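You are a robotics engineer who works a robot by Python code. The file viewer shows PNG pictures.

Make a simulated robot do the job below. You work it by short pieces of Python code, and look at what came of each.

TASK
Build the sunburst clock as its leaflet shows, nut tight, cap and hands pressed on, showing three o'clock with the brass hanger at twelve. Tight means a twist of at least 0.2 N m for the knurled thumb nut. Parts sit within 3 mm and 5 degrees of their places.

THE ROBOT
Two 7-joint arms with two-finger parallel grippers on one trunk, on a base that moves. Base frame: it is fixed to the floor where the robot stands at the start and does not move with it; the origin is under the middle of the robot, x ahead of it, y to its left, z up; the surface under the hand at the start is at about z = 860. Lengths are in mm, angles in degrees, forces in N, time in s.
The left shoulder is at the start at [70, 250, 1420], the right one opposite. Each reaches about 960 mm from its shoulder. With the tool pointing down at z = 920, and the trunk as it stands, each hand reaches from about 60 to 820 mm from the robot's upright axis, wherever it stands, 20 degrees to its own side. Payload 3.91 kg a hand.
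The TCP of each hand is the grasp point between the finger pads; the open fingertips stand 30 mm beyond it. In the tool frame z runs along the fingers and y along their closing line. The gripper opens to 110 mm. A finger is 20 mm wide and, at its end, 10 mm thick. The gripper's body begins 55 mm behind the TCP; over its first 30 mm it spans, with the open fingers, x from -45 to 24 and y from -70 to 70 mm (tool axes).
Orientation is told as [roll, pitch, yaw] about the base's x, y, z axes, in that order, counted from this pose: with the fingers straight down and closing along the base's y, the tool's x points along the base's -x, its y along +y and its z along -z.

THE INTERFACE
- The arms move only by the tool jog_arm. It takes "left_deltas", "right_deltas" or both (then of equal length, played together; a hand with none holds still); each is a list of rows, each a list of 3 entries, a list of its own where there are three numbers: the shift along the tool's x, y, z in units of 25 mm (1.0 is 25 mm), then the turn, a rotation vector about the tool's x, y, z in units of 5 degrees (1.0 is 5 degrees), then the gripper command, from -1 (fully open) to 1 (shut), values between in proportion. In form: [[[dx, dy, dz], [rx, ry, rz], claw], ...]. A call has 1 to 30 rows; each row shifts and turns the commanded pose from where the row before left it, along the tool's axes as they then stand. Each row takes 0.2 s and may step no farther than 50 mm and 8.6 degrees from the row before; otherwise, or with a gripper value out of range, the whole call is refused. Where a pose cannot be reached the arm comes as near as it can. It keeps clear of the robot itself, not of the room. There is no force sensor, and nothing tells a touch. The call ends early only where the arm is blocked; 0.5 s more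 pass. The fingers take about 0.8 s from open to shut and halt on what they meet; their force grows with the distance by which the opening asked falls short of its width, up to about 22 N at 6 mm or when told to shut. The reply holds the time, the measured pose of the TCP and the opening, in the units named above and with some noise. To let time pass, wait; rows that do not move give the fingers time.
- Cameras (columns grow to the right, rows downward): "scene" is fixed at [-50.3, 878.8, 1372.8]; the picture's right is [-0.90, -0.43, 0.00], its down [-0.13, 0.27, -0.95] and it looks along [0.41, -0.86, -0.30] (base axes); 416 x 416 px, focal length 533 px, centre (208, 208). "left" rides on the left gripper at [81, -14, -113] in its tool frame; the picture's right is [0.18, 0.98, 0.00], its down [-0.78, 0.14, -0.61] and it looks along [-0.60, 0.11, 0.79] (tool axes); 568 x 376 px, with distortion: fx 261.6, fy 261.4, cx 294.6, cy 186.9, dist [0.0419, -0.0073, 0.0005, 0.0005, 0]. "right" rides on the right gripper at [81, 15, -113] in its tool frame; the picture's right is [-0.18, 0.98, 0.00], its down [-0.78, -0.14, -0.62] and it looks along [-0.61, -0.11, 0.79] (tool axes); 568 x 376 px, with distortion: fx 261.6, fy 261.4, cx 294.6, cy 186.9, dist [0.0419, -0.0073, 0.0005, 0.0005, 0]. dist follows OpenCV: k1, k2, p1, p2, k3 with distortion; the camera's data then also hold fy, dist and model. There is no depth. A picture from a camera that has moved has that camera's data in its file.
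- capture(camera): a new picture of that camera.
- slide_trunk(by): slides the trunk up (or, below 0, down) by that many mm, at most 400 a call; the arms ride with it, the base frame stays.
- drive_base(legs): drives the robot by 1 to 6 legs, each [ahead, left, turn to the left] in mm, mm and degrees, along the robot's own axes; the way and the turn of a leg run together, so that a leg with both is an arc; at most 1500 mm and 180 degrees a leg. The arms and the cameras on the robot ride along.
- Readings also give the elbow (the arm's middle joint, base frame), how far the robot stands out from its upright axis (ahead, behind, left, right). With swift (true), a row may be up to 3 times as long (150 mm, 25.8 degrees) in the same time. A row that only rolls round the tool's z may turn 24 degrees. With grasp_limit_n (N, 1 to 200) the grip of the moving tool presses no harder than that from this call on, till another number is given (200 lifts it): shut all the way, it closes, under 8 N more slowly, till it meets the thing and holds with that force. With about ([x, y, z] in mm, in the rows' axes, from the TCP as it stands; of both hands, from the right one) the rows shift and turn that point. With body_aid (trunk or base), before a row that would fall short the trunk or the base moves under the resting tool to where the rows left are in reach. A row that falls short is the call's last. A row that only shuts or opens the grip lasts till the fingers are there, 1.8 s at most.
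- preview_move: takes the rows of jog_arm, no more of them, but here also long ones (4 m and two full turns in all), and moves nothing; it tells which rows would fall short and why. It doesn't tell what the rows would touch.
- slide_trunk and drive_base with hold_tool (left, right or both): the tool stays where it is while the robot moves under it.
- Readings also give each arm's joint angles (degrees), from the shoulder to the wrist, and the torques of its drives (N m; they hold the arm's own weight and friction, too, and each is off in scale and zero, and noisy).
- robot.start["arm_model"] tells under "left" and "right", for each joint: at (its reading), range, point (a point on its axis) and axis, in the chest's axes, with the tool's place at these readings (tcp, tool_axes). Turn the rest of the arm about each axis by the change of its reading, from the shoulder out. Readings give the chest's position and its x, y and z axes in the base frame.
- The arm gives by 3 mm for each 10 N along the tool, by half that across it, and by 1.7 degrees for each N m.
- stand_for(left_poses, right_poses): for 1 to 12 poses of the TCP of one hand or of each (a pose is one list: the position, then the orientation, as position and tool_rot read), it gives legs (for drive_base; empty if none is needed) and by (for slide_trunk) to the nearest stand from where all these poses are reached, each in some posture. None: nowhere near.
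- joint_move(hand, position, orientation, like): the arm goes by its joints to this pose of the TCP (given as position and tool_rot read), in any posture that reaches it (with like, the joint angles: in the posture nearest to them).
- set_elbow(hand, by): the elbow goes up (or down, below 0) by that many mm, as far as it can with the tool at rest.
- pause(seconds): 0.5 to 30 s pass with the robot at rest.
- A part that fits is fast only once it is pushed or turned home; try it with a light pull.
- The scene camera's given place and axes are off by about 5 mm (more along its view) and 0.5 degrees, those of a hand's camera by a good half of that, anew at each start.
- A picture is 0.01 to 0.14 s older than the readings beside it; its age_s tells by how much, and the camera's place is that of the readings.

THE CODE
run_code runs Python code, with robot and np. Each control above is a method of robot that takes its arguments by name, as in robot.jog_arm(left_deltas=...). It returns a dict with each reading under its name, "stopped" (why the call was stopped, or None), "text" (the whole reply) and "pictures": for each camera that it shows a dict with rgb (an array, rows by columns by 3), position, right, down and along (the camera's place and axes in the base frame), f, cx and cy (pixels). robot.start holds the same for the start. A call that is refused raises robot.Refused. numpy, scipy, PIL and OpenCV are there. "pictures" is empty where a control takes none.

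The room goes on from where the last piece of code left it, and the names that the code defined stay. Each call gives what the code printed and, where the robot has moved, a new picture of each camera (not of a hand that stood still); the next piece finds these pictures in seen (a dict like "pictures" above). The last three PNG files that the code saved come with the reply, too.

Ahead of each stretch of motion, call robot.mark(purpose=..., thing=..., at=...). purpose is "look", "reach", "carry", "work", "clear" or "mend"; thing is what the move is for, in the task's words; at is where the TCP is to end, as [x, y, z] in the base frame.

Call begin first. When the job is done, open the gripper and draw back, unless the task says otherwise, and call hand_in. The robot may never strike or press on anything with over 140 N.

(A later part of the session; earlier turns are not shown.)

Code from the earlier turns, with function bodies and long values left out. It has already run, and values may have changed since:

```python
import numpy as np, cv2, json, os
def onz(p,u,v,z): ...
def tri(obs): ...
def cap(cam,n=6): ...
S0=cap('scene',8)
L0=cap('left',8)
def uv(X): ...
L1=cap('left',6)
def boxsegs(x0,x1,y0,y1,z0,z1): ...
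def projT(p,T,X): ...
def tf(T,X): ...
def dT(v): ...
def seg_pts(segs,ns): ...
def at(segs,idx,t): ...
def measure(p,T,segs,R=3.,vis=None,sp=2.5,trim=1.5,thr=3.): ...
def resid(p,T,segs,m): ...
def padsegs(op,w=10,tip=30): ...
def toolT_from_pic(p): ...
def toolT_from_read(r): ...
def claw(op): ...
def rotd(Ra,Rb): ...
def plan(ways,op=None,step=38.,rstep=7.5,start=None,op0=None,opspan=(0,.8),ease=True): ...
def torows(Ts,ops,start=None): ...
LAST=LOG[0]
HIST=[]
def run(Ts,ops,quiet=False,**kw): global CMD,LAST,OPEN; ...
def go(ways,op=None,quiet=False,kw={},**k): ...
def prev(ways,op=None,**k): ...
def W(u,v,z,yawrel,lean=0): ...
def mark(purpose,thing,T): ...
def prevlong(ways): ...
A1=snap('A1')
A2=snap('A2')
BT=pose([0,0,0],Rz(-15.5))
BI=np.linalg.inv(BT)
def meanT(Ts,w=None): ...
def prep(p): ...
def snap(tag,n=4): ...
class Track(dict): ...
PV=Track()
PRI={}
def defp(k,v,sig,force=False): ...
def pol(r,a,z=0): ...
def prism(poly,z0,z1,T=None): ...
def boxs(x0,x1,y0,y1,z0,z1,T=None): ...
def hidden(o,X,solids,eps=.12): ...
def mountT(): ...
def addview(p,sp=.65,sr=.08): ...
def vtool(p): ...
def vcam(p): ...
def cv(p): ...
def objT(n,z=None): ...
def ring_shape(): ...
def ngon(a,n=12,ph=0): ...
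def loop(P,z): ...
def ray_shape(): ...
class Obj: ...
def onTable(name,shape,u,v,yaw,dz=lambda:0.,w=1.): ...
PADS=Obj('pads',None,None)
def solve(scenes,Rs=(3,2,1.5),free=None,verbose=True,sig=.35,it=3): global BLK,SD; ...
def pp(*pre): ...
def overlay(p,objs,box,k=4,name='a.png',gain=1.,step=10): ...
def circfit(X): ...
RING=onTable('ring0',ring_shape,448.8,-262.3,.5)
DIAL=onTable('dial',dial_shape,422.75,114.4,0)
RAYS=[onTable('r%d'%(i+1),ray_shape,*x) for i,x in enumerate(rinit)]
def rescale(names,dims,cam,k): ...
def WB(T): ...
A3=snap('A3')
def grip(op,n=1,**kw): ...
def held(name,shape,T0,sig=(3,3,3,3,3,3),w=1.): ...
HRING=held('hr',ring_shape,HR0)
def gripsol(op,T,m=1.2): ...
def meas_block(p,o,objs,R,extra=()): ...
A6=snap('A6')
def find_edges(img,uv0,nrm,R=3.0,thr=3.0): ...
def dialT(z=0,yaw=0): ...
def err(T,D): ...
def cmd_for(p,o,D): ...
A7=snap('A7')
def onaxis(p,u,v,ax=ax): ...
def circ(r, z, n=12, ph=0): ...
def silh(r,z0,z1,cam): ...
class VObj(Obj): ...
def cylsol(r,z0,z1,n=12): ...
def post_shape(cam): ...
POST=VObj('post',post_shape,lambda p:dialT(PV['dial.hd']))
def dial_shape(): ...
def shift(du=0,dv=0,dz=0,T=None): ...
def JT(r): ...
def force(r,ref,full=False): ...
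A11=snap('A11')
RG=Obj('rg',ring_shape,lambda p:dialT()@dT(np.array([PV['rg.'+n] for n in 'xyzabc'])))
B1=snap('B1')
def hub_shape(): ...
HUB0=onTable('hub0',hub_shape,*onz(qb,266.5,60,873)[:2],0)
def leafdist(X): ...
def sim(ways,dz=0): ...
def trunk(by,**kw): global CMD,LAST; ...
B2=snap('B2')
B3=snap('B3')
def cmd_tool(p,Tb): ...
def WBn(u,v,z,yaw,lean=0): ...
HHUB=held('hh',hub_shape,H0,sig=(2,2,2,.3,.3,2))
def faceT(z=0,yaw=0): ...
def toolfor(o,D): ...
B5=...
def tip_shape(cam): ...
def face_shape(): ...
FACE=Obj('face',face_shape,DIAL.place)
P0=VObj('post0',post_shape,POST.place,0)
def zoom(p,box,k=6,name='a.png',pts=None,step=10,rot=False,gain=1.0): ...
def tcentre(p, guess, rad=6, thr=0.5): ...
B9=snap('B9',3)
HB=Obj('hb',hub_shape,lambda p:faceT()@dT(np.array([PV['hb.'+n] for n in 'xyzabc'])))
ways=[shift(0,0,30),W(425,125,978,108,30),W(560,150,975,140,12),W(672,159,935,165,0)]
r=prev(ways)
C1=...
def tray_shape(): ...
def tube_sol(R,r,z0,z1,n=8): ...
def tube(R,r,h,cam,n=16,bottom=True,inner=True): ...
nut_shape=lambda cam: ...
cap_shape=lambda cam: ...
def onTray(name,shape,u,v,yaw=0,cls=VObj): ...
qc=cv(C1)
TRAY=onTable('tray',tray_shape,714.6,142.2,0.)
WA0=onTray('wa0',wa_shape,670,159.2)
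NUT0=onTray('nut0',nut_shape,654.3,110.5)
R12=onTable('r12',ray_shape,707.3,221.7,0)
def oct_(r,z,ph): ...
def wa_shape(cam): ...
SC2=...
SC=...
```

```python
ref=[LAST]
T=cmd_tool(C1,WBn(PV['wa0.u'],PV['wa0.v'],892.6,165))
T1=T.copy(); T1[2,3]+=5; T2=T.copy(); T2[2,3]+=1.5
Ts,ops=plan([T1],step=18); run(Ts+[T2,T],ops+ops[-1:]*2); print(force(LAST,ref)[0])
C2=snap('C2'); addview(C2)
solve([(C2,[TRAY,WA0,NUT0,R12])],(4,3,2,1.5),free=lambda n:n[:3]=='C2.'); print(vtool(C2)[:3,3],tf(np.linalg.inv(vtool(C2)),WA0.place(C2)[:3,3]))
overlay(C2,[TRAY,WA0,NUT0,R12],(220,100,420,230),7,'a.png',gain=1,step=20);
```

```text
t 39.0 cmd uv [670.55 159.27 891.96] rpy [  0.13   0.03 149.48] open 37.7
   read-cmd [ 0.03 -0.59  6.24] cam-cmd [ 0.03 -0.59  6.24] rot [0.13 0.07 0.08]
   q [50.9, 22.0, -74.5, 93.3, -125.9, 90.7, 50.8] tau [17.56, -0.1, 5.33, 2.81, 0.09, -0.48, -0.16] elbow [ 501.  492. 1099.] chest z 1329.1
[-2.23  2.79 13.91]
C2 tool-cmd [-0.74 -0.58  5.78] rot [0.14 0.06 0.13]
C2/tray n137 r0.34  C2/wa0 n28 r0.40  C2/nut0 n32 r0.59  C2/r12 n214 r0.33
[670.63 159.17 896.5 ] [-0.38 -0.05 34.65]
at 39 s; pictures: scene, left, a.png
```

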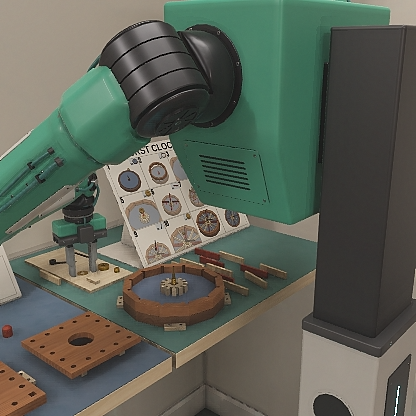

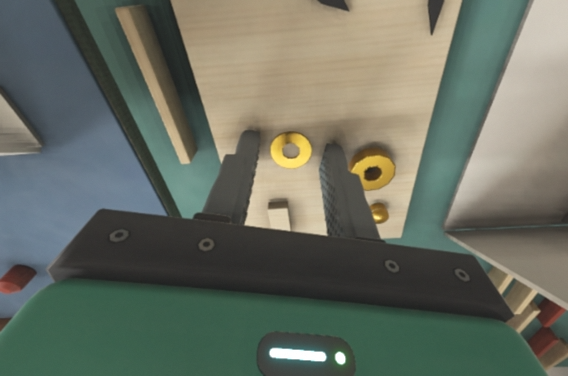

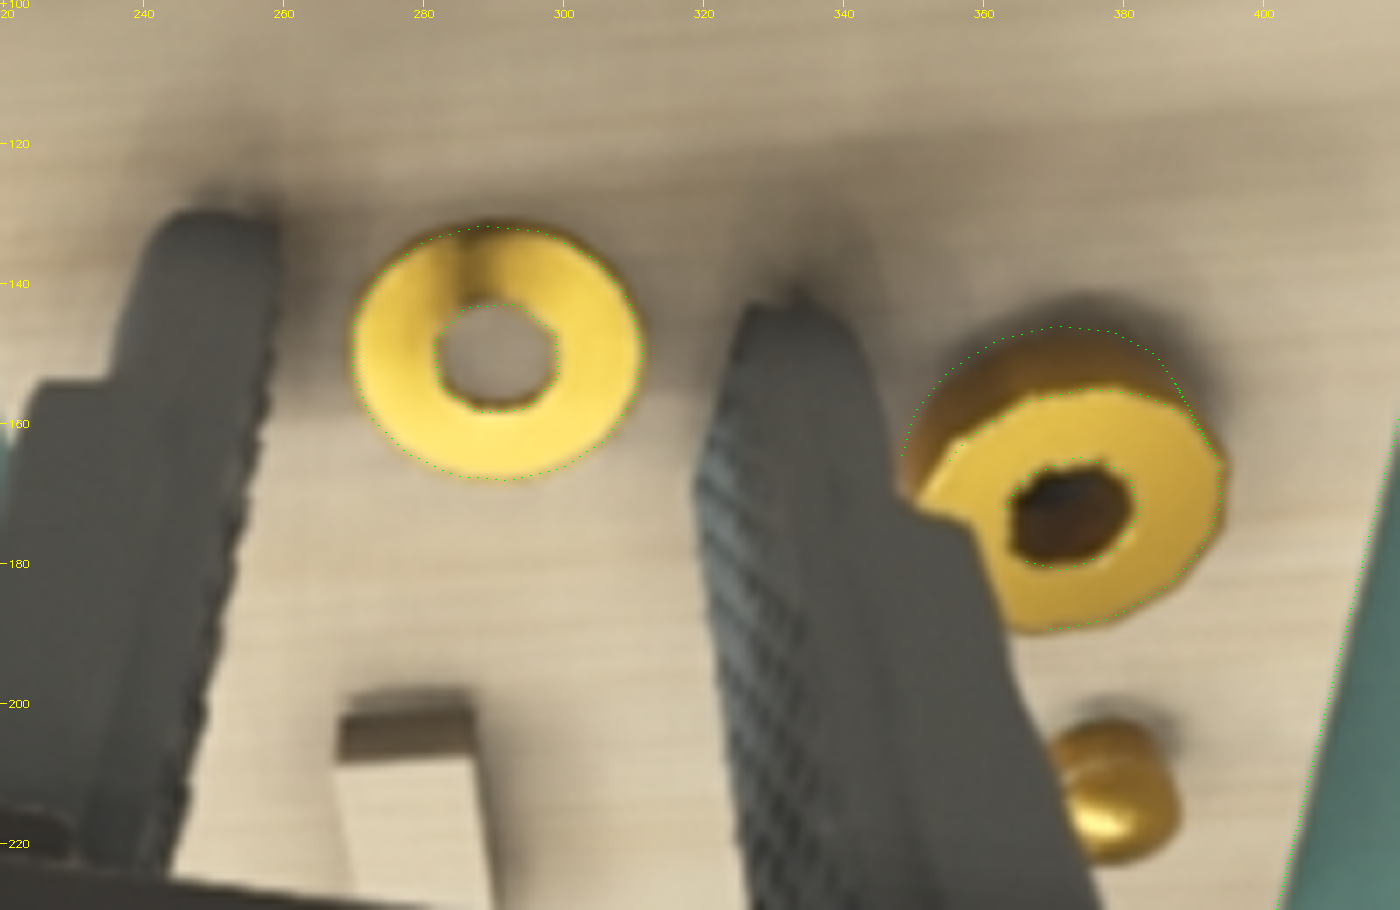

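```python
T=shift(0,0,3.7); run([T,T],[38,38],quiet=True); print(force(LAST,ref)[0])
grip(0); print(force(LAST,ref)[0])
C3=snap('C3'); addview(C3)
solve([(C3,[TRAY,NUT0,R12])],(4,3,2,1.5),free=lambda n:n[:3]=='C3.'); print(vtool(C3)[:3,3],tf(np.linalg.inv(vtool(C3)),WA0.place(C3)[:3,3]))
overlay(C3,[TRAY,WA0,NUT0,R12],(230,110,350,200),11,'a.png',gain=1,step=20);
S3=cap('scene',4); zoom(S3,(50,235,130,295),14,'b.png',gain=1.3);
```

```text
[-2.49  1.72  6.26]
t 40.1 cmd uv [670.55 159.27 895.66] rpy [  0.13   0.03 149.48] open 22.5
   read-cmd [ 0.43 -0.9   2.54] cam-cmd [ 0.43 -0.9   2.54] rot [ 0.13 -0.13  0.18]
   q [51.0, 22.0, -74.5, 93.4, -125.8, 90.8, 50.9] tau [20.58, 0.89, 7.96, 5.78, 0.14, 0.07, -0.1] elbow [ 502.  491. 1096.] chest z 1330.0
[-0.38  0.03  3.48]
C3 tool-cmd [ 0.24 -0.51  1.73] rot [ 0.11 -0.1   0.18]
C3/tray n157 r0.40  C3/nut0 n39 r0.54  C3/r12 n215 r0.36
[671.08 158.86 896.56] [-0.81 -0.24 34.7 ]
at 40 s; pictures: scene, left, a.png, b.png
```

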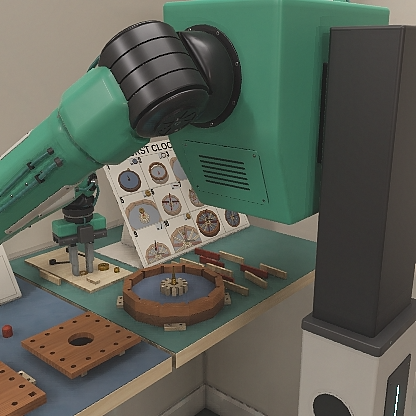

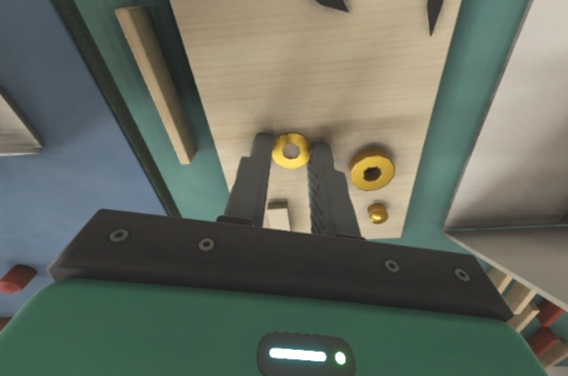

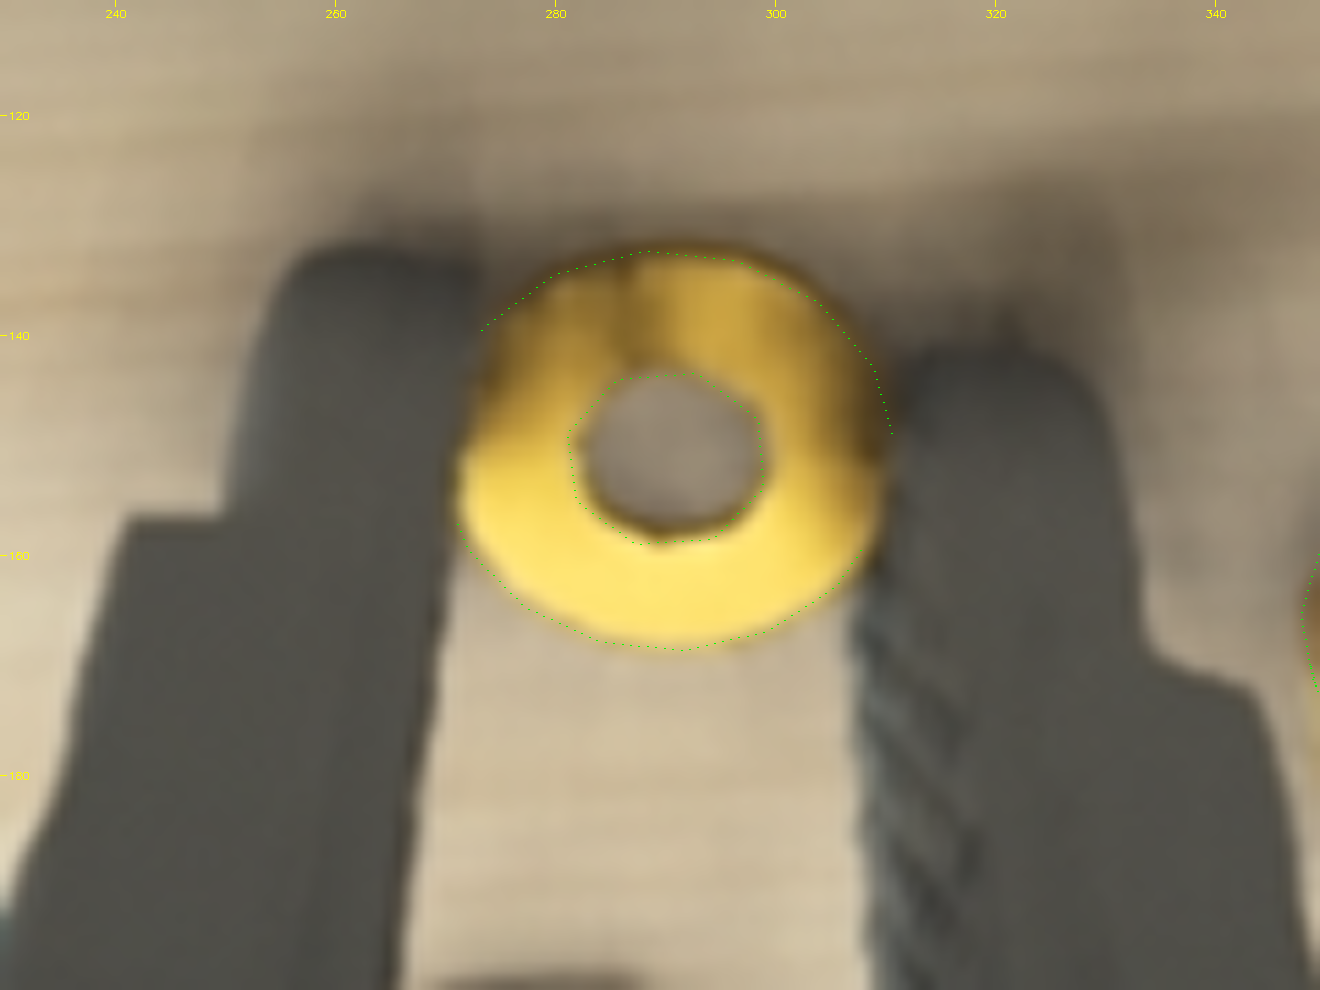

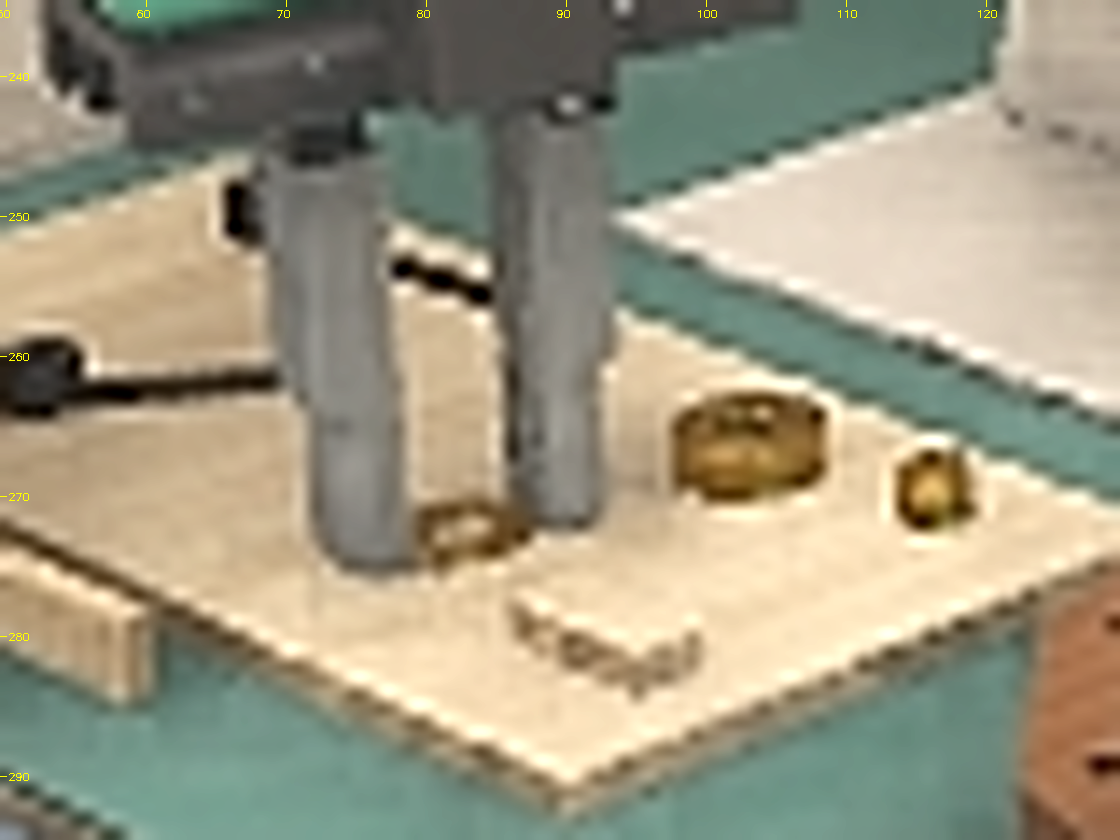

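```python
defp('padtip',30,3); defp('padgap',0,2)
PADS.segs=lambda p:tf(vtool(p),padsegs(p['open']+PV['padgap'],PV['padw'],PV['padtip']))
SC+=[(C2,[TRAY,WA0,NUT0,R12,PADS])]
save=dict(PV)
solve(SC,(2,1.5,1.5),verbose=True); pp('m','zt','tray','wa','nut','pad','dial','ring.','rg.','hb.','hub.','ray.')
for p in (L0,L1,A1,A2,A3,A6,A7,A11,B1,B2,B3,B5,B9,C1,C2): print(p['tag'],vtool(p)[:3,3]-p['tool0'][:3,3], rotd(p['tool0'][:3,:3],vtool(p)[:3,:3]))
print(mountT())
```

```text
A1/dial n261 r0.13  A1/ring0 n63 r0.57  A1/pads n119 r0.44  A1/r1 n74 r0.23  A1/r2 n75 r0.27  A1/r3 n83 r0.20  A1/r4 n65 r0.18  A1/r5 n83 r0.09  A1/r6 n81 r0.68  A1/r7 n81 r0.22  A1/r8 n85 r0.33  A1/r9 n38 r0.23  A1/r10 n73 r0.13  A2/ring0 n628 r0.20  A2/pads n106 r0.48  A2/r5 n2 r0.10  A2/r9 n5 r0.62  A2/r10 n43 r0.10  A2/r11 n45 r0.17  A3/ring0 n326 r0.33  A3/pads n104 r0.39  A3/r11 n86 r0.11  A6/hr n248 r0.28  A6/dial n242 r0.14  A6/post n69 r0.42  A7/hr n231 r0.30  A7/dial n89 r0.29  A7/post n107 r0.41  A11/rg n283 r0.39  A11/face n81 r0.35  A11/post n120 r0.33  B3/hub0 n207 r0.08  B3/pads n82 r0.39  B9/hb n241 r0.11  B9/rg n509 r0.17  B9/face n192 r0.19  L0/tray n114 r0.33  L0/nut0 n7 r0.70  L0/r12 n42 r0.36  L0/dial n47 r0.34  L0/pads n121 r0.27  L1/tray n154 r0.15  L1/wa0 n22 r0.16  L1/r12 n48 r0.24  L1/pads n121 r0.22  B1/tray n85 r0.16  B1/hub0 n102 r0.10  B1/rg n171 r0.17  B1/face n13 r0.48  B2/tray n95 r0.16  B2/hub0 n142 r0.11  B2/nut0 n9 r0.30  B5/tray n99 r3.04  B5/hh n248 r0.12  B5/rg n499 r0.15  B5/face n163 r0.25  B5/r8 n102 r0.23  B5/r7 n41 r0.27  C1/tray n254 r0.15  C1/wa0 n24 r0.19  C1/nut0 n28 r0.30  C1/r12 n157 r0.11  C1/pads n95 r0.40  C2/tray n141 r0.14  C2/wa0 n27 r0.20  C2/nut0 n33 r0.31  C2/r12 n216 r0.20  C2/pads n90 r0.37
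mx=0.09(0.10)  my=0.13(0.39)  mz=-0.92(0.50)  ma=0.13(0.04)  mb=-0.05(0.04)  mc=-0.02(0.03)  zt=857.83(0.67)  ring.ao=102.29(0.11)  ring.ai=87.14(0.09)  ring.h=20.50(0.08)  ring.sw=6.74(0.03)  ring.rs=95.91(0.10)  ray.L=74.96(0.13)  ray.t=5.58(0.06)  ray.h=15.36(0.16)  dial.ab=102.06(0.15)  dial.ad=86.31(0.11)  dial.hb=21.41(0.30)  dial.hd=5.15(0.18)  padw=9.73(0.05)  dial.u=422.40(0.23)  dial.v=113.89(0.28)  dial.yaw=0.12(0.10)  rg.x=0.28(0.06)  rg.y=0.04(0.06)  rg.c=-0.13(0.10)  rg.z=0.73(0.26)  rg.a=0.02(0.06)  rg.b=0.01(0.06)  hub.a=27.80(0.07)  hub.h=15.73(0.26)  hub.sw=6.44(0.03)  hub.rs=18.96(0.05)  hub.q=16.58(0.07)  hb.x=-0.04(0.10)  hb.y=-0.11(0.09)  hb.z=0.82(0.38)  hb.a=-0.01(0.19)  hb.b=0.01(0.19)  hb.c=-0.01(0.12)  tray.L=261.70(0.42)  tray.W=124.68(0.23)  tray.h=5.53(0.37)  wa.R=12.31(0.05)  wa.r=5.30(0.06)  wa.h=2.51(0.46)  nut.R=12.62(0.07)  nut.r=5.76(0.08)  nut.h=9.90(0.21)  tray.u=714.44(0.27)  tray.v=141.88(0.29)  tray.yaw=-0.04(0.07)  wa0.u=670.39(0.31)  wa0.v=159.19(0.28)  wa0.yaw=0.00(0.00)  nut0.u=655.06(0.26)  nut0.v=110.82(0.29)  nut0.yaw=-0.00(0.00)  wa.ph=-0.03(20.00)  padtip=30.62(0.61)  padgap=0.83(0.11)
L0 [-0.17  0.4  -0.61] [-0.06  0.06 -0.08]
L1 [-0.53 -0.07 -0.03] [0.01 0.04 0.05]
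A1 [-0.04 -0.08  0.6 ] [-0.02  0.01 -0.05]
A2 [-0.26  0.03 -0.2 ] [ 0.08 -0.02  0.07]
A3 [-0.09 -0.37  0.07] [ 0.05 -0.04  0.  ]
A6 [-0.05  0.43  1.19] [0.02 0.08 0.01]
A7 [ 0.6  -0.73  0.02] [ 0.05 -0.03  0.03]
A11 [ 0.22  0.1  -0.28] [-0.02 -0.05 -0.02]
B1 [-0.46 -0.3   0.19] [-0.03  0.02  0.03]
B2 [ 0.2  -0.29 -0.09] [-0.    0.   -0.01]
B3 [-0.52  0.58  0.57] [-0.01 -0.02  0.01]
B5 [ 0.15  0.22 -0.45] [ 0.03 -0.04  0.05]
B9 [-0.1   0.05  0.03] [-0.   -0.04  0.01]
C1 [ 0.58 -0.18 -0.16] [-0.01 -0.01 -0.01]
C2 [ 0.51  0.26 -0.79] [ 0.05  0.01 -0.06]
[[   0.18   -0.78   -0.6    79.14]
 [   0.98    0.14    0.11  -12.48]
 [  -0.     -0.62    0.79 -107.03]
 [   0.      0.      0.      1.  ]]
at 40 s; pictures: none, as the robot has not moved
```

```python
solve([(C3,[TRAY,NUT0,R12])],(2,1.5),free=lambda n:n[:3]=='C3.')
TIP=vtool(C3)[2,3]-PV['zt']-PV['tray.h']; print('tip',TIP, vtool(C2)[2,3]-PV['zt']-PV['tray.h'])
def heldV(name,shape,T0,sig,w=1.):
    for n,sg in zip('xyzabc',sig): defp(name+'.'+n,0,sg,True)
    o=VObj(name,shape,None,w); o.rel=lambda:T0@dT(np.array([PV[name+'.'+n] for n in 'xyzabc'])); o.place=lambda p:vtool(p)@o.rel(); return o
H0=np.linalg.inv(vtool(C3))@WA0.place(C3); H0[1,3]=0
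HWA=heldV('hw',wa_shape,H0,(2,2,.15,.1,.1,15))
solve([(C3,[HWA])],(3,2,1.5),free=lambda n:n[:3]=='hw.'); pp('hw.'); print(HWA.rel()[:3,3])
def over(o,z,yaw,lean=0):
    """command pose that puts the held part's origin on the shaft's axis, z above the dial's face"""
    T=WBn(0,0,0,yaw,lean); T[:3,3]=faceT(z)[:3,3]-T[:3,:3]@o.rel()[:3,3]; return BT@T
Tt=over(HWA,43,165); print(uv(Tt[:3,3]))
ways=[shift(0,0,25),W(560,140,985,165),shift(10,2,33,Tt),shift(0,0,18,Tt),Tt]
sim(ways); r=prev(ways)
mark('carry','washer',over(HWA,17,165))
if 'every row' in r['text']:
    go(ways,step=32)
    C4=snap('C4'); addview(C4)
    solve([(C4,[HWA,HB,RG,FACE,POST])],(4,3,2,1.5),free=lambda n:n[:3] in('C4.','hw.')); pp('C4','hw.')
    print(err(HWA.place(C4),faceT()))
    overlay(C4,[HWA,HB,RG,FACE,POST],(130,0,450,240),4.4,'a.png',step=20); zoom(C4,(255,110,330,190),12,'b.png')
```

```text
C3/tray n162 r0.16  C3/nut0 n40 r0.33  C3/r12 n215 r0.22
tip 33.61311697595281 33.578516489082155
C3/hw n20 r0.42
hw.x=0.14(0.12)  hw.y=-0.05(0.10)  hw.z=-0.01(0.15)  hw.a=0.00(0.10)  hw.b=-0.00(0.10)  hw.c=9.45(2.45)
[-0.34  0.01 33.62]
[422.73 113.82 961.01]
 sim [  52.   22.  -73.   94. -124.   93.   51.] 0.0 elbow [ 506.  492. 1104.] wrist [ 670.  160. 1111.] forearm to leaflets [123. 180.] wrist [111. 153.]
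 sim [  51.   23.  -73.  115. -123.  104.   68.] 0.0 elbow [ 499.  497. 1098.] wrist [ 560.  140. 1175.] forearm to leaflets [201. 267.] wrist [124. 235.]
 sim [  45.   17.  -80.  129. -128.  111.   85.] 0.0 elbow [ 481.  462. 1060.] wrist [ 433.  116. 1184.] forearm to leaflets [301. 272.] wrist [210. 340.]
 sim [  44.   17.  -82.  129. -130.  110.   86.] 0.0 elbow [ 473.  462. 1053.] wrist [ 423.  114. 1169.] forearm to leaflets [301. 275.] wrist [210. 343.]
 sim [  43.   18.  -83.  128. -132.  108.   85.] 0.0 elbow [ 467.  467. 1049.] wrist [ 423.  114. 1151.] forearm to leaflets [293. 278.] wrist [202. 337.]
10 rows: every row is in reach
t 43.0 cmd uv [422.73 113.82 961.01] rpy [  0.    0.  149.5] open 0.0
   read-cmd [-0.5   0.06 10.09] cam-cmd [-0.5   0.06 10.09] rot [-0.   0.2  0.2]
   q [56.2, 18.6, -93.8, 129.4, -124.5, 98.9, 93.9] tau [11.57, 1.4, 0.75, -0.13, 0.09, -0.74, -0.14] elbow [ 525.  470. 1114.] chest z 1330.5
C4 tool-cmd [-0.7   0.68  9.29] rot [-0.    0.17  0.15]
C4/hw n9 r0.19  C4/hb n173 r0.11  C4/rg n478 r0.20  C4/face n167 r0.58  C4/post n35 r0.81
hw.x=4.38(0.31)  hw.y=1.49(0.25)  hw.z=-0.01(0.15)  hw.a=-0.00(0.10)  hw.b=-0.00(0.10)  hw.c=-16.43(8.06)  C4.x=1.22(0.07)  C4.y=-0.29(0.07)  C4.z=0.07(0.05)  C4.a=-0.02(0.04)  C4.b=-0.05(0.05)  C4.c=0.04(0.02)
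[  4.87   2.13  52.23  -0.09  -0.17 -16.63]
at 43 s; pictures: scene, left, a.png, b.png
```

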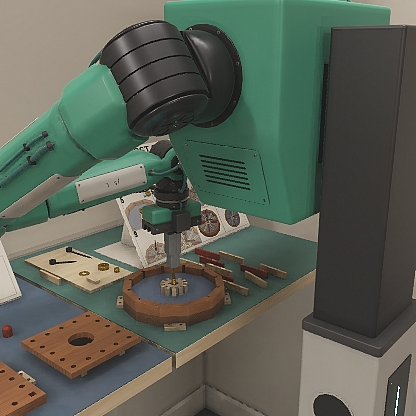

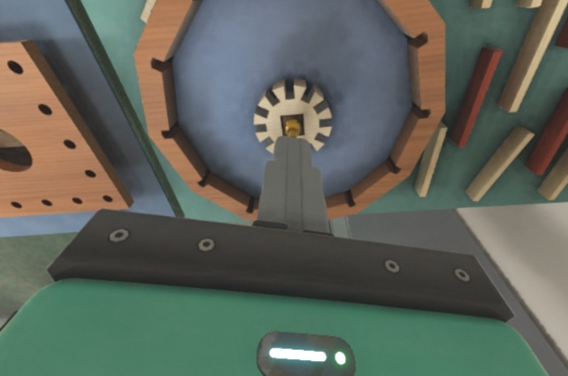

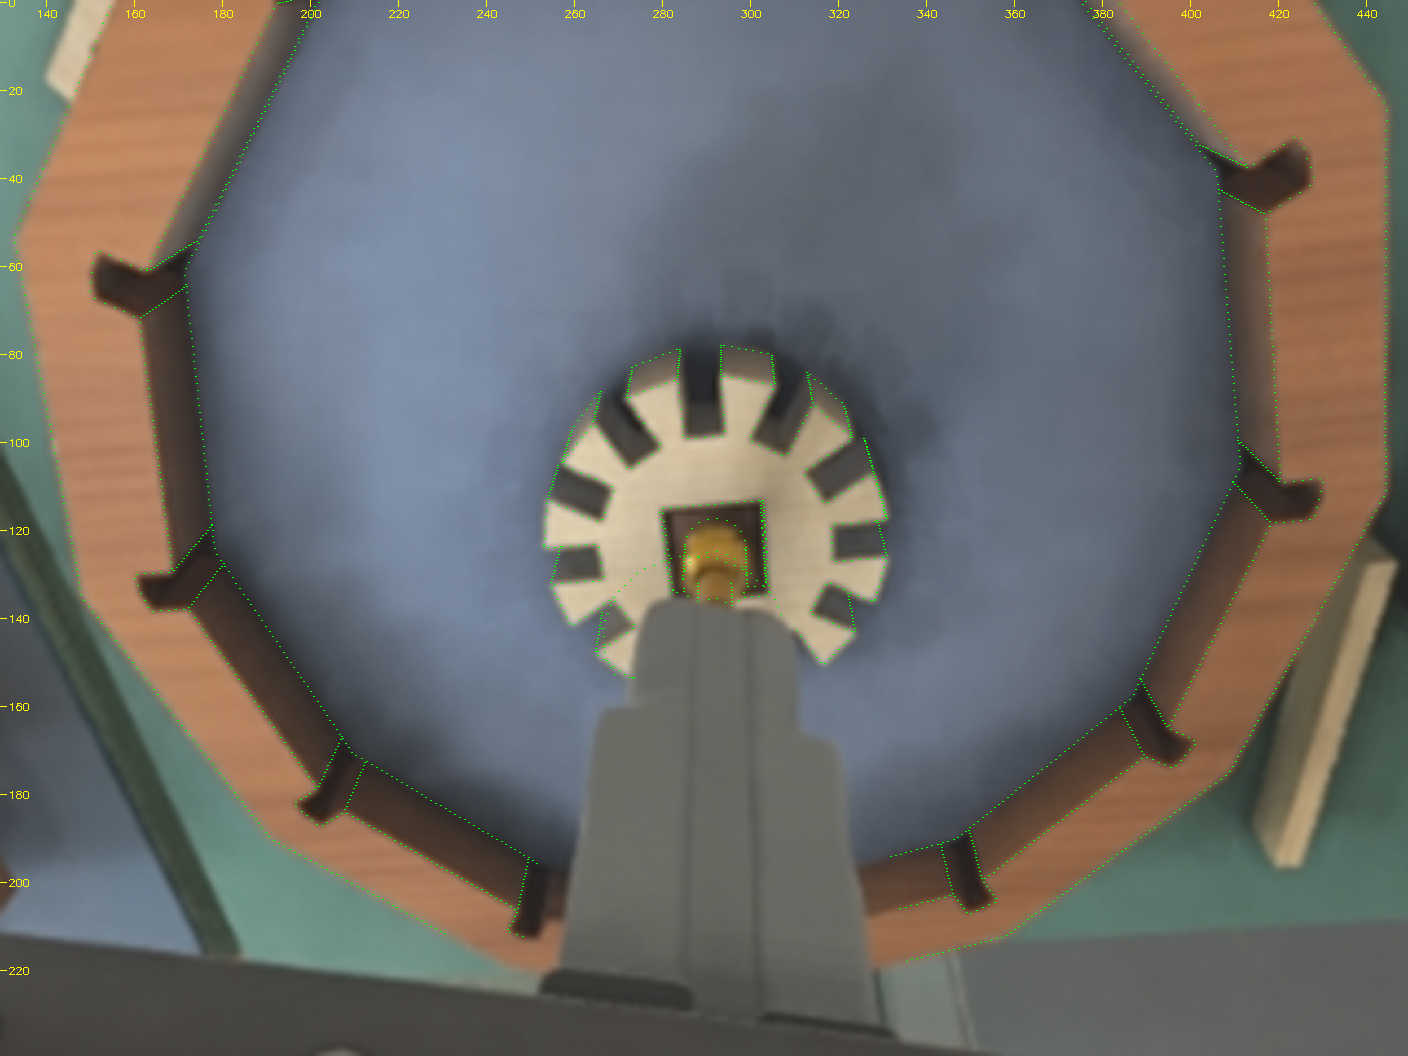

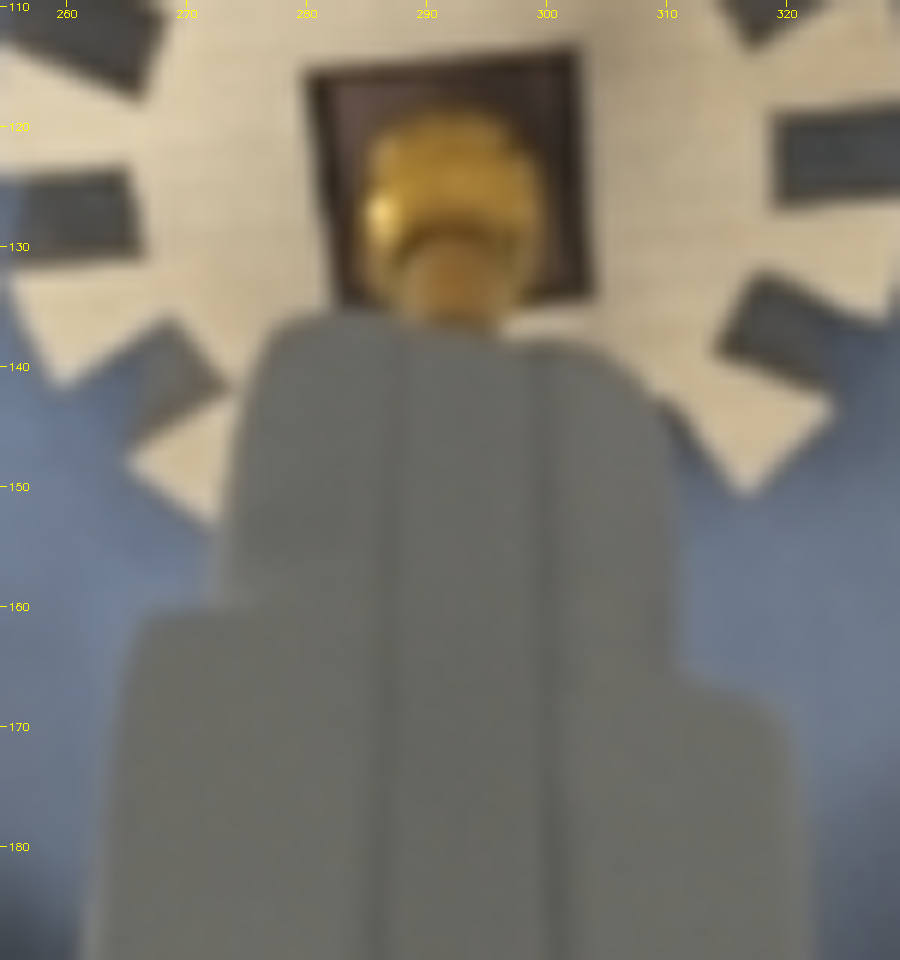

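```python
S4=cap('scene',4); zoom(S4,(50,235,130,295),14,'b.png',gain=1.2); zoom(S3,(50,235,130,295),14,'a.png',gain=1.2);zoom(S0,(50,235,130,295),14,'c.png',gain=1.2);
```

```text
at 43 s; pictures: b.png, a.png, c.png
```

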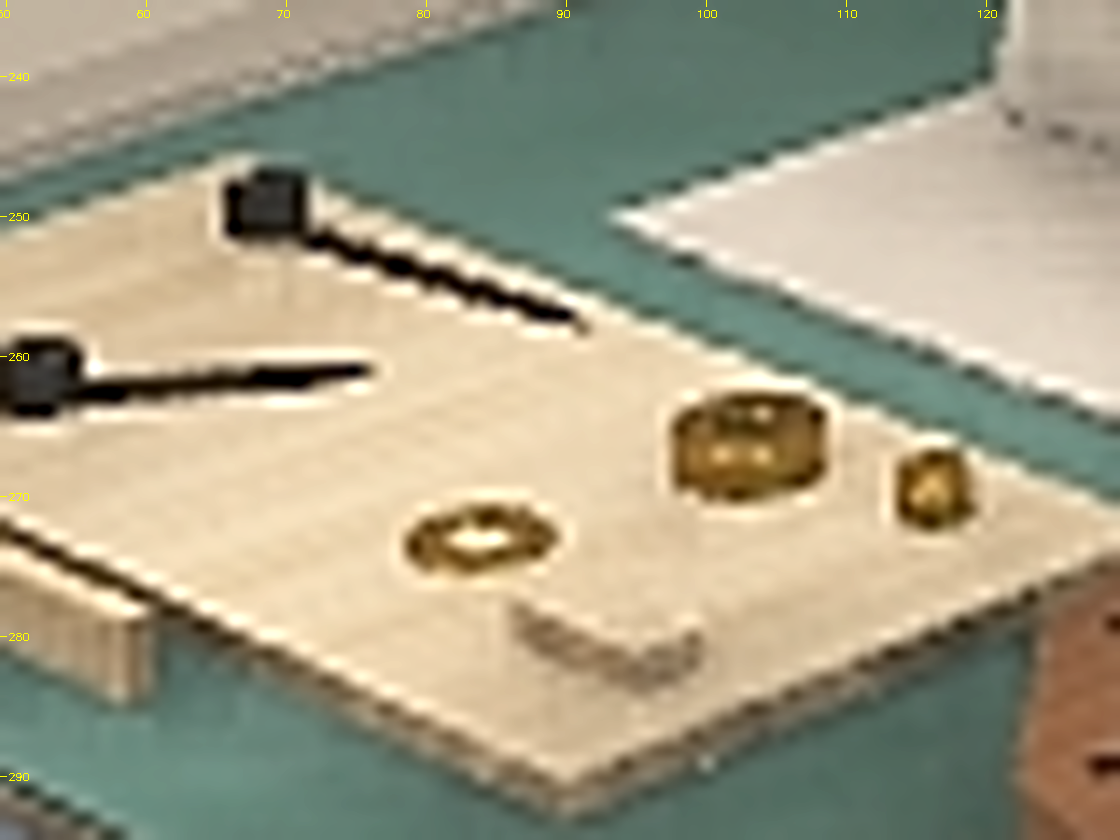

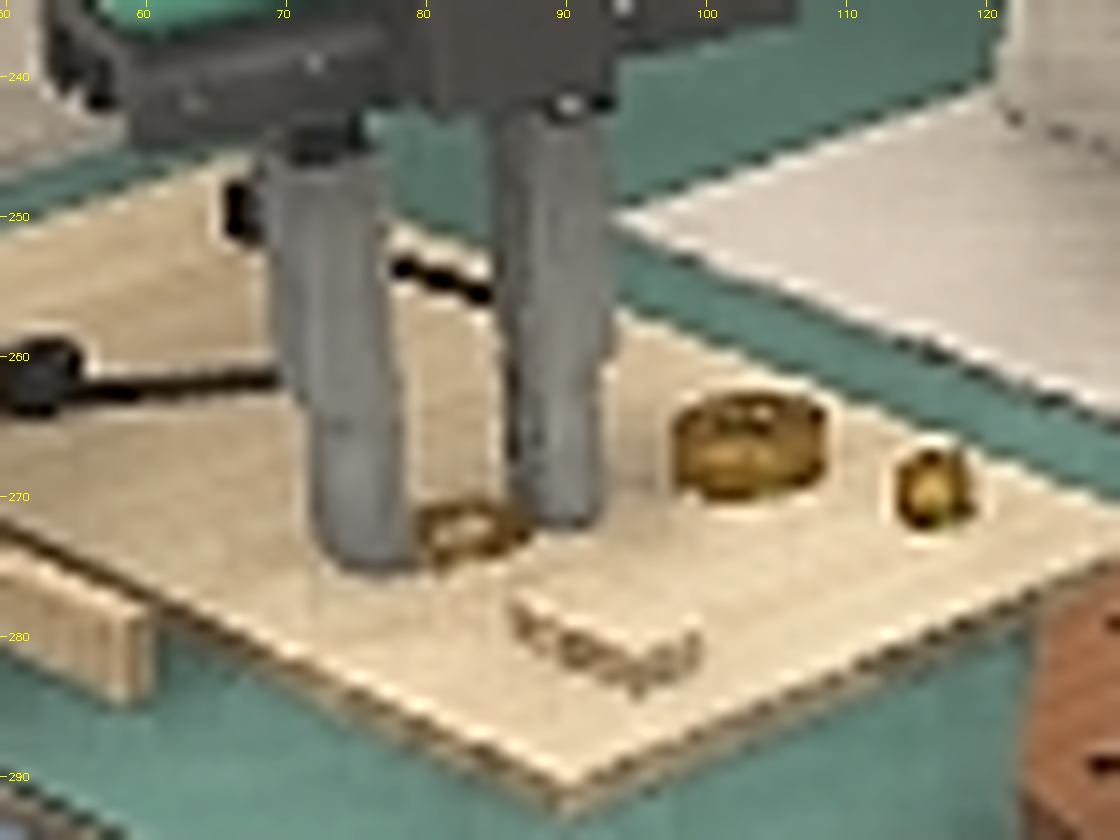

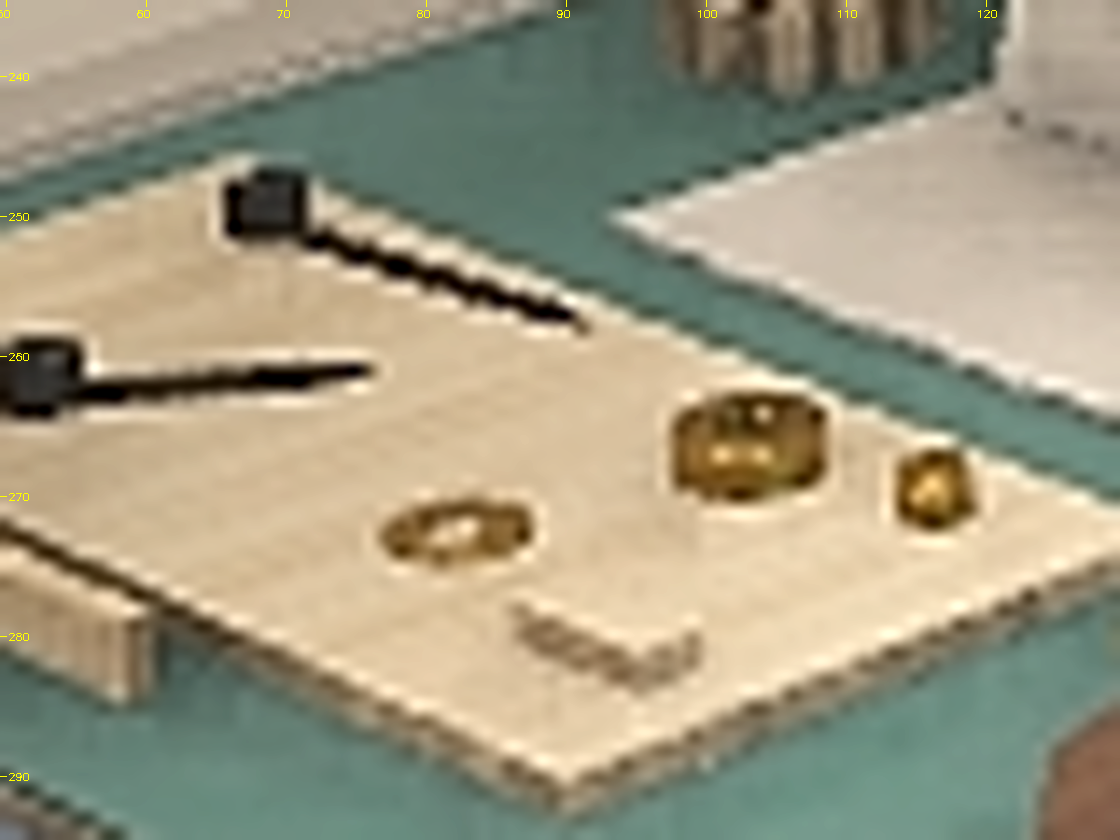

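```python
print(force(LAST,[HIST[-2]['r']])[0])
d=uv(onz(S0,84.0,273.0,865))-uv(onz(S0,82.4,272.55,865)); print(d)
PV['wa0.u']+=d[0]; PV['wa0.v']+=d[1]; WA1=onTray('wa1',wa_shape,PV['wa0.u'],PV['wa0.v']); PV['wa0.u']-=d[0]; PV['wa0.v']-=d[1]
G=W(PV['wa1.u'],PV['wa1.v'],912,165)
mark('mend','washer',shift(0,0,-15,G))
go([W(423,114,990,165),W(560,140,975,165),shift(-8,-2,18,G),G],36,step=34,opspan=(.2,.8))
C5=snap('C5'); addview(C5)
solve([(C5,[TRAY,WA1,NUT0,R12])],(5,3,2,1.5),free=lambda n:n[:3] in('C5.','wa1')); pp('wa1'); print(vtool(C5)[:3,3])
overlay(C5,[TRAY,WA1,NUT0,R12],(230,100,400,200),8,'a.png',gain=1,step=20);
```

```text
[ 1.43  4.8  29.57]
[-4.86 -0.88  0.  ]
t 45.4 cmd uv [665.53 158.31 912.  ] rpy [  0.    0.  149.5] open 36.0
   read-cmd [-1.35  0.25  0.4 ] cam-cmd [-1.35  0.25  0.4 ] rot [0.1 0.1 0.2]
   q [61.8, 24.1, -87.3, 96.0, -116.9, 83.8, 57.6] tau [22.4, 0.88, 9.5, 5.13, 0.2, 0.12, -0.12] elbow [ 532.  504. 1153.] chest z 1329.8
C5 tool-cmd [-0.83  0.54  0.63] rot [0.1  0.09 0.16]
C5/tray n207 r0.11  C5/wa1 n24 r0.14  C5/nut0 n38 r0.38  C5/r12 n175 r0.15
wa1.u=664.94(0.10)  wa1.v=159.08(0.09)  wa1.yaw=-0.00(0.00)
[665.35 158.86 912.6 ]
at 45 s; pictures: scene, left, a.png
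```

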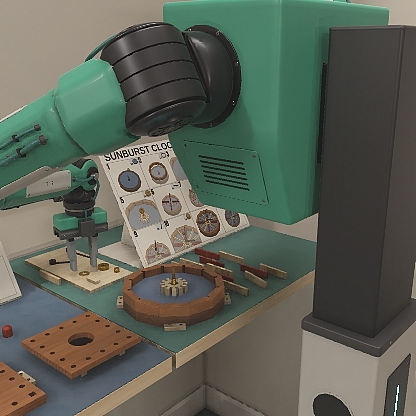

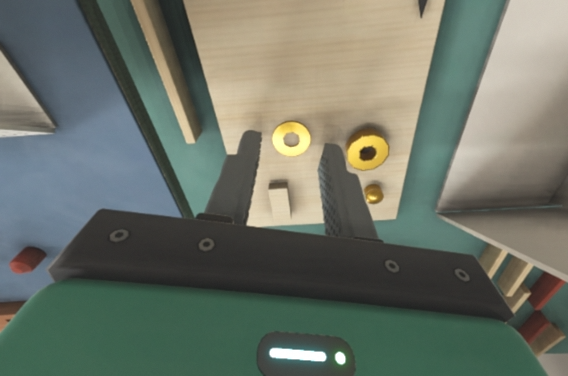

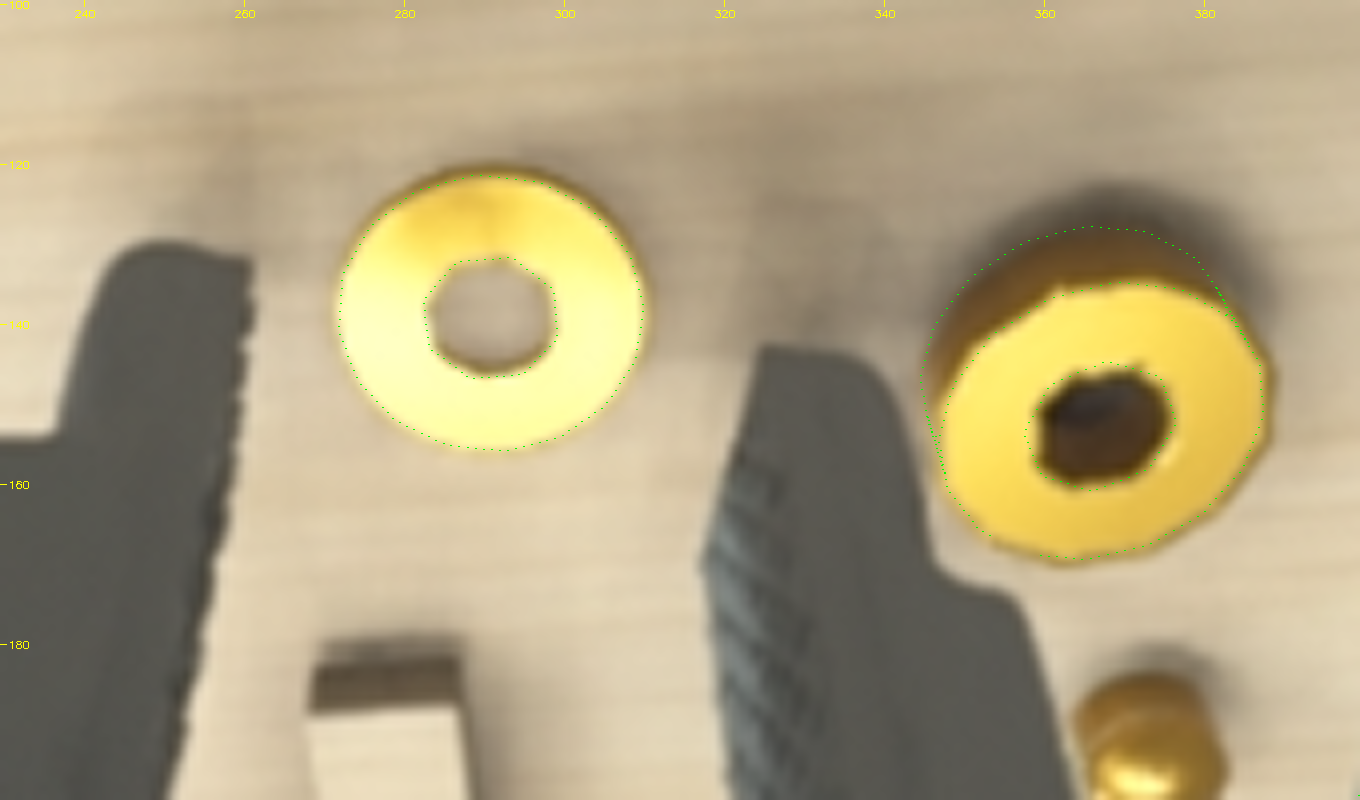

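```python
ref=[LAST]; ZTRAY=PV['zt']+PV['tray.h']
T=cmd_tool(C5,WBn(PV['wa1.u'],PV['wa1.v'],ZTRAY+TIP-.9,165))
run([shift(0,0,9,T),shift(0,0,3,T),shift(0,0,.8,T),T],[31,29,29,29]); print(force(LAST,ref)[0])
grip(0,grasp_limit_n=5); print(force(LAST,ref)[0])
C6=snap('C6'); addview(C6)
solve([(C6,[TRAY,NUT0,R12])],(3,2,1.5),free=lambda n:n[:3]=='C6.'); print('tip above tray',vtool(C6)[2,3]-ZTRAY-TIP)
H0=np.linalg.inv(vtool(C6))@WA1.place(C6); H0[1,3]=0
HWA=heldV('hw',wa_shape,H0,(2,2,.15,.1,.1,25))
solve([(C6,[HWA])],(3,2,1.5),free=lambda n:n[:3]=='hw.'); pp('hw.'); print(HWA.rel()[:3,3])
overlay(C6,[HWA],(250,115,335,185),12,'b.png')
if LAST['left_opening']>23:
    run([shift(0,0,2),shift(0,0,6),shift(0,0,14)],[0]*3)
    C7=snap('C7'); addview(C7); overlay(C7,[HWA],(250,115,335,185),12,'a.png')
```

```text
t 46.3 cmd uv [665.08 158.5  895.48] rpy [  0.12  -0.1  149.62] open 29.4
   read-cmd [0.57 1.5  3.82] cam-cmd [0.57 1.5  3.82] rot [-0.08 -0.3   0.22]
   q [60.7, 23.8, -87.7, 94.3, -117.4, 82.4, 56.7] tau [21.74, -0.19, 8.7, 3.93, 0.13, -0.1, -0.15] elbow [ 530.  503. 1147.] chest z 1329.8
[-0.94  1.29  3.5 ]
t 47.3 cmd uv [665.08 158.5  895.48] rpy [  0.12  -0.1  149.62] open 22.9
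   read-cmd [0.76 1.56 3.72] cam-cmd [0.76 1.56 3.72] rot [-0.08  0.3   0.32]
   q [60.6, 23.8, -87.8, 94.5, -117.8, 82.3, 56.9] tau [21.28, -1.04, 8.34, 5.21, 0.45, 0.08, -0.14] elbow [ 533.  503. 1146.] chest z 1329.8
[1.33 1.25 2.13]
C6 tool-cmd [1.36 1.19 2.6 ] rot [-0.05  0.26  0.26]
C6/tray n145 r0.34  C6/nut0 n48 r0.55  C6/r12 n201 r0.33
tip above tray -2.0190178384774313
C6/hw n22 r0.22
hw.x=0.11(0.11)  hw.y=0.16(0.09)  hw.z=-0.01(0.15)  hw.a=0.00(0.10)  hw.b=-0.01(0.10)  hw.c=13.48(1.33)
[ 0.86 -0.18 31.6 ]
at 47 s; pictures: scene, left, b.png
```

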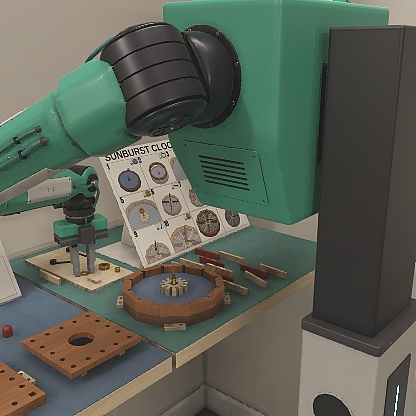

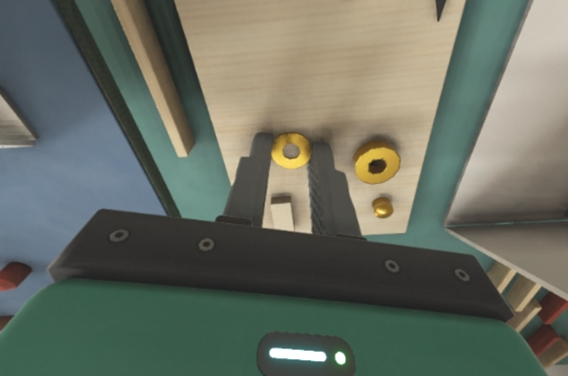

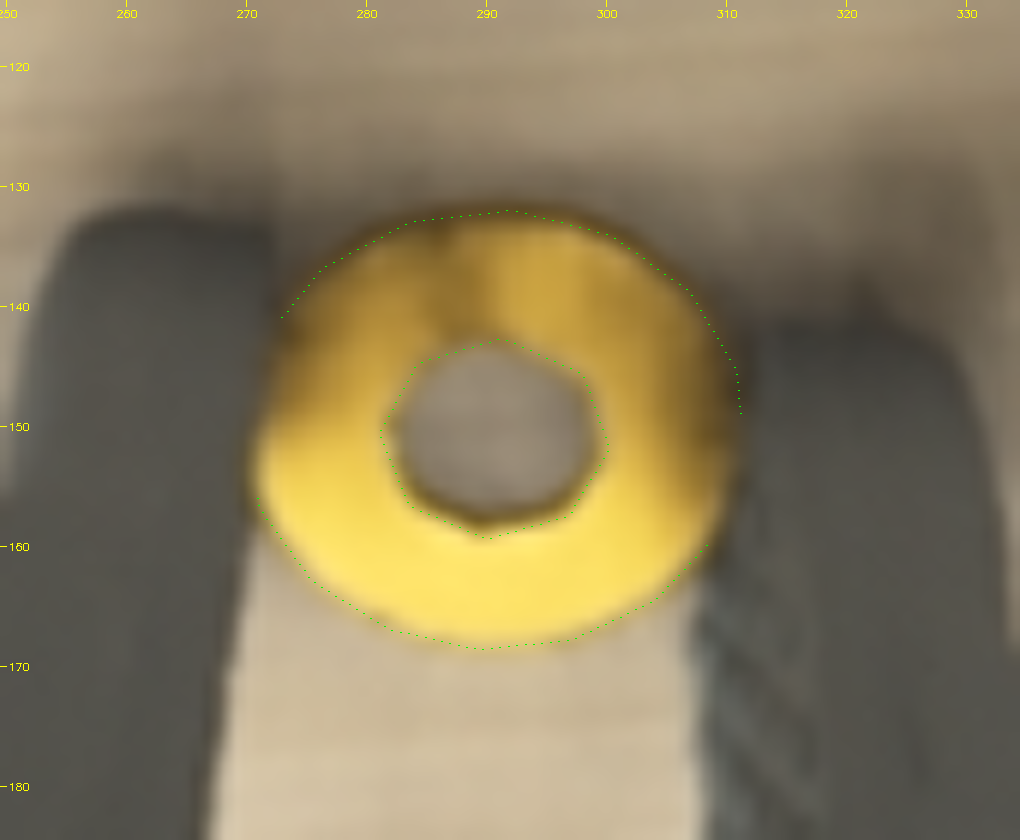

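```python
def seed(p,prevp=None,dz=0):
    """start a view's fit from the command and the last view's tracking error"""
    T=BI@p['cmd'] if prevp is None else BI@p['cmd']@np.linalg.inv(prevp['cmd'])@BT@vtool(prevp)
    T=T.copy(); T[2,3]+=dz; d=np.linalg.inv(p['tool0'])@T
    for n,x in zip('xyz',d[:3,3]): PV[p['tag']+'.'+n]=x
    for n in 'abc': PV[p['tag']+'.'+n]=0
seed(C6,C5,.9); solve([(C6,[TRAY,NUT0,R12])],(3,2,1.5),free=lambda n:n[:3]=='C6.'); print('tip above tray',vtool(C6)[2,3]-ZTRAY-TIP); pp('C6')
overlay(C6,[TRAY,NUT0,R12],(120,0,480,240),3.8,'b.png',step=20)
run([shift(0,0,2),shift(0,0,6),shift(0,0,14)],[0]*3)
C7=snap('C7'); addview(C7); overlay(C7,[HWA],(250,115,335,185),12,'a.png')
```

```text
C6/tray n140 r0.36  C6/nut0 n48 r0.57  C6/r12 n200 r0.32
tip above tray -1.9645792093556125
C6.x=-2.14(0.10)  C6.y=-0.17(0.08)  C6.z=3.06(0.10)  C6.a=-0.03(0.07)  C6.b=-0.03(0.07)  C6.c=0.03(0.05)
t 48.5 cmd uv [665.08 158.5  909.48] rpy [  0.12  -0.1  149.62] open 22.9
   read-cmd [-0.1   0.9   1.82] cam-cmd [-0.1   0.9   1.82] rot [-0.08  0.1   0.22]
   q [61.4, 24.2, -87.2, 95.7, -116.9, 83.4, 57.3] tau [23.5, -0.13, 9.94, 5.09, 0.29, 0.32, -0.07] elbow [ 534.  506. 1152.] chest z 1329.8
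C7 tool-cmd [-0.07  1.38  1.35] rot [-0.14  0.1   0.22]
at 49 s; pictures: scene, left, b.png, a.png
```

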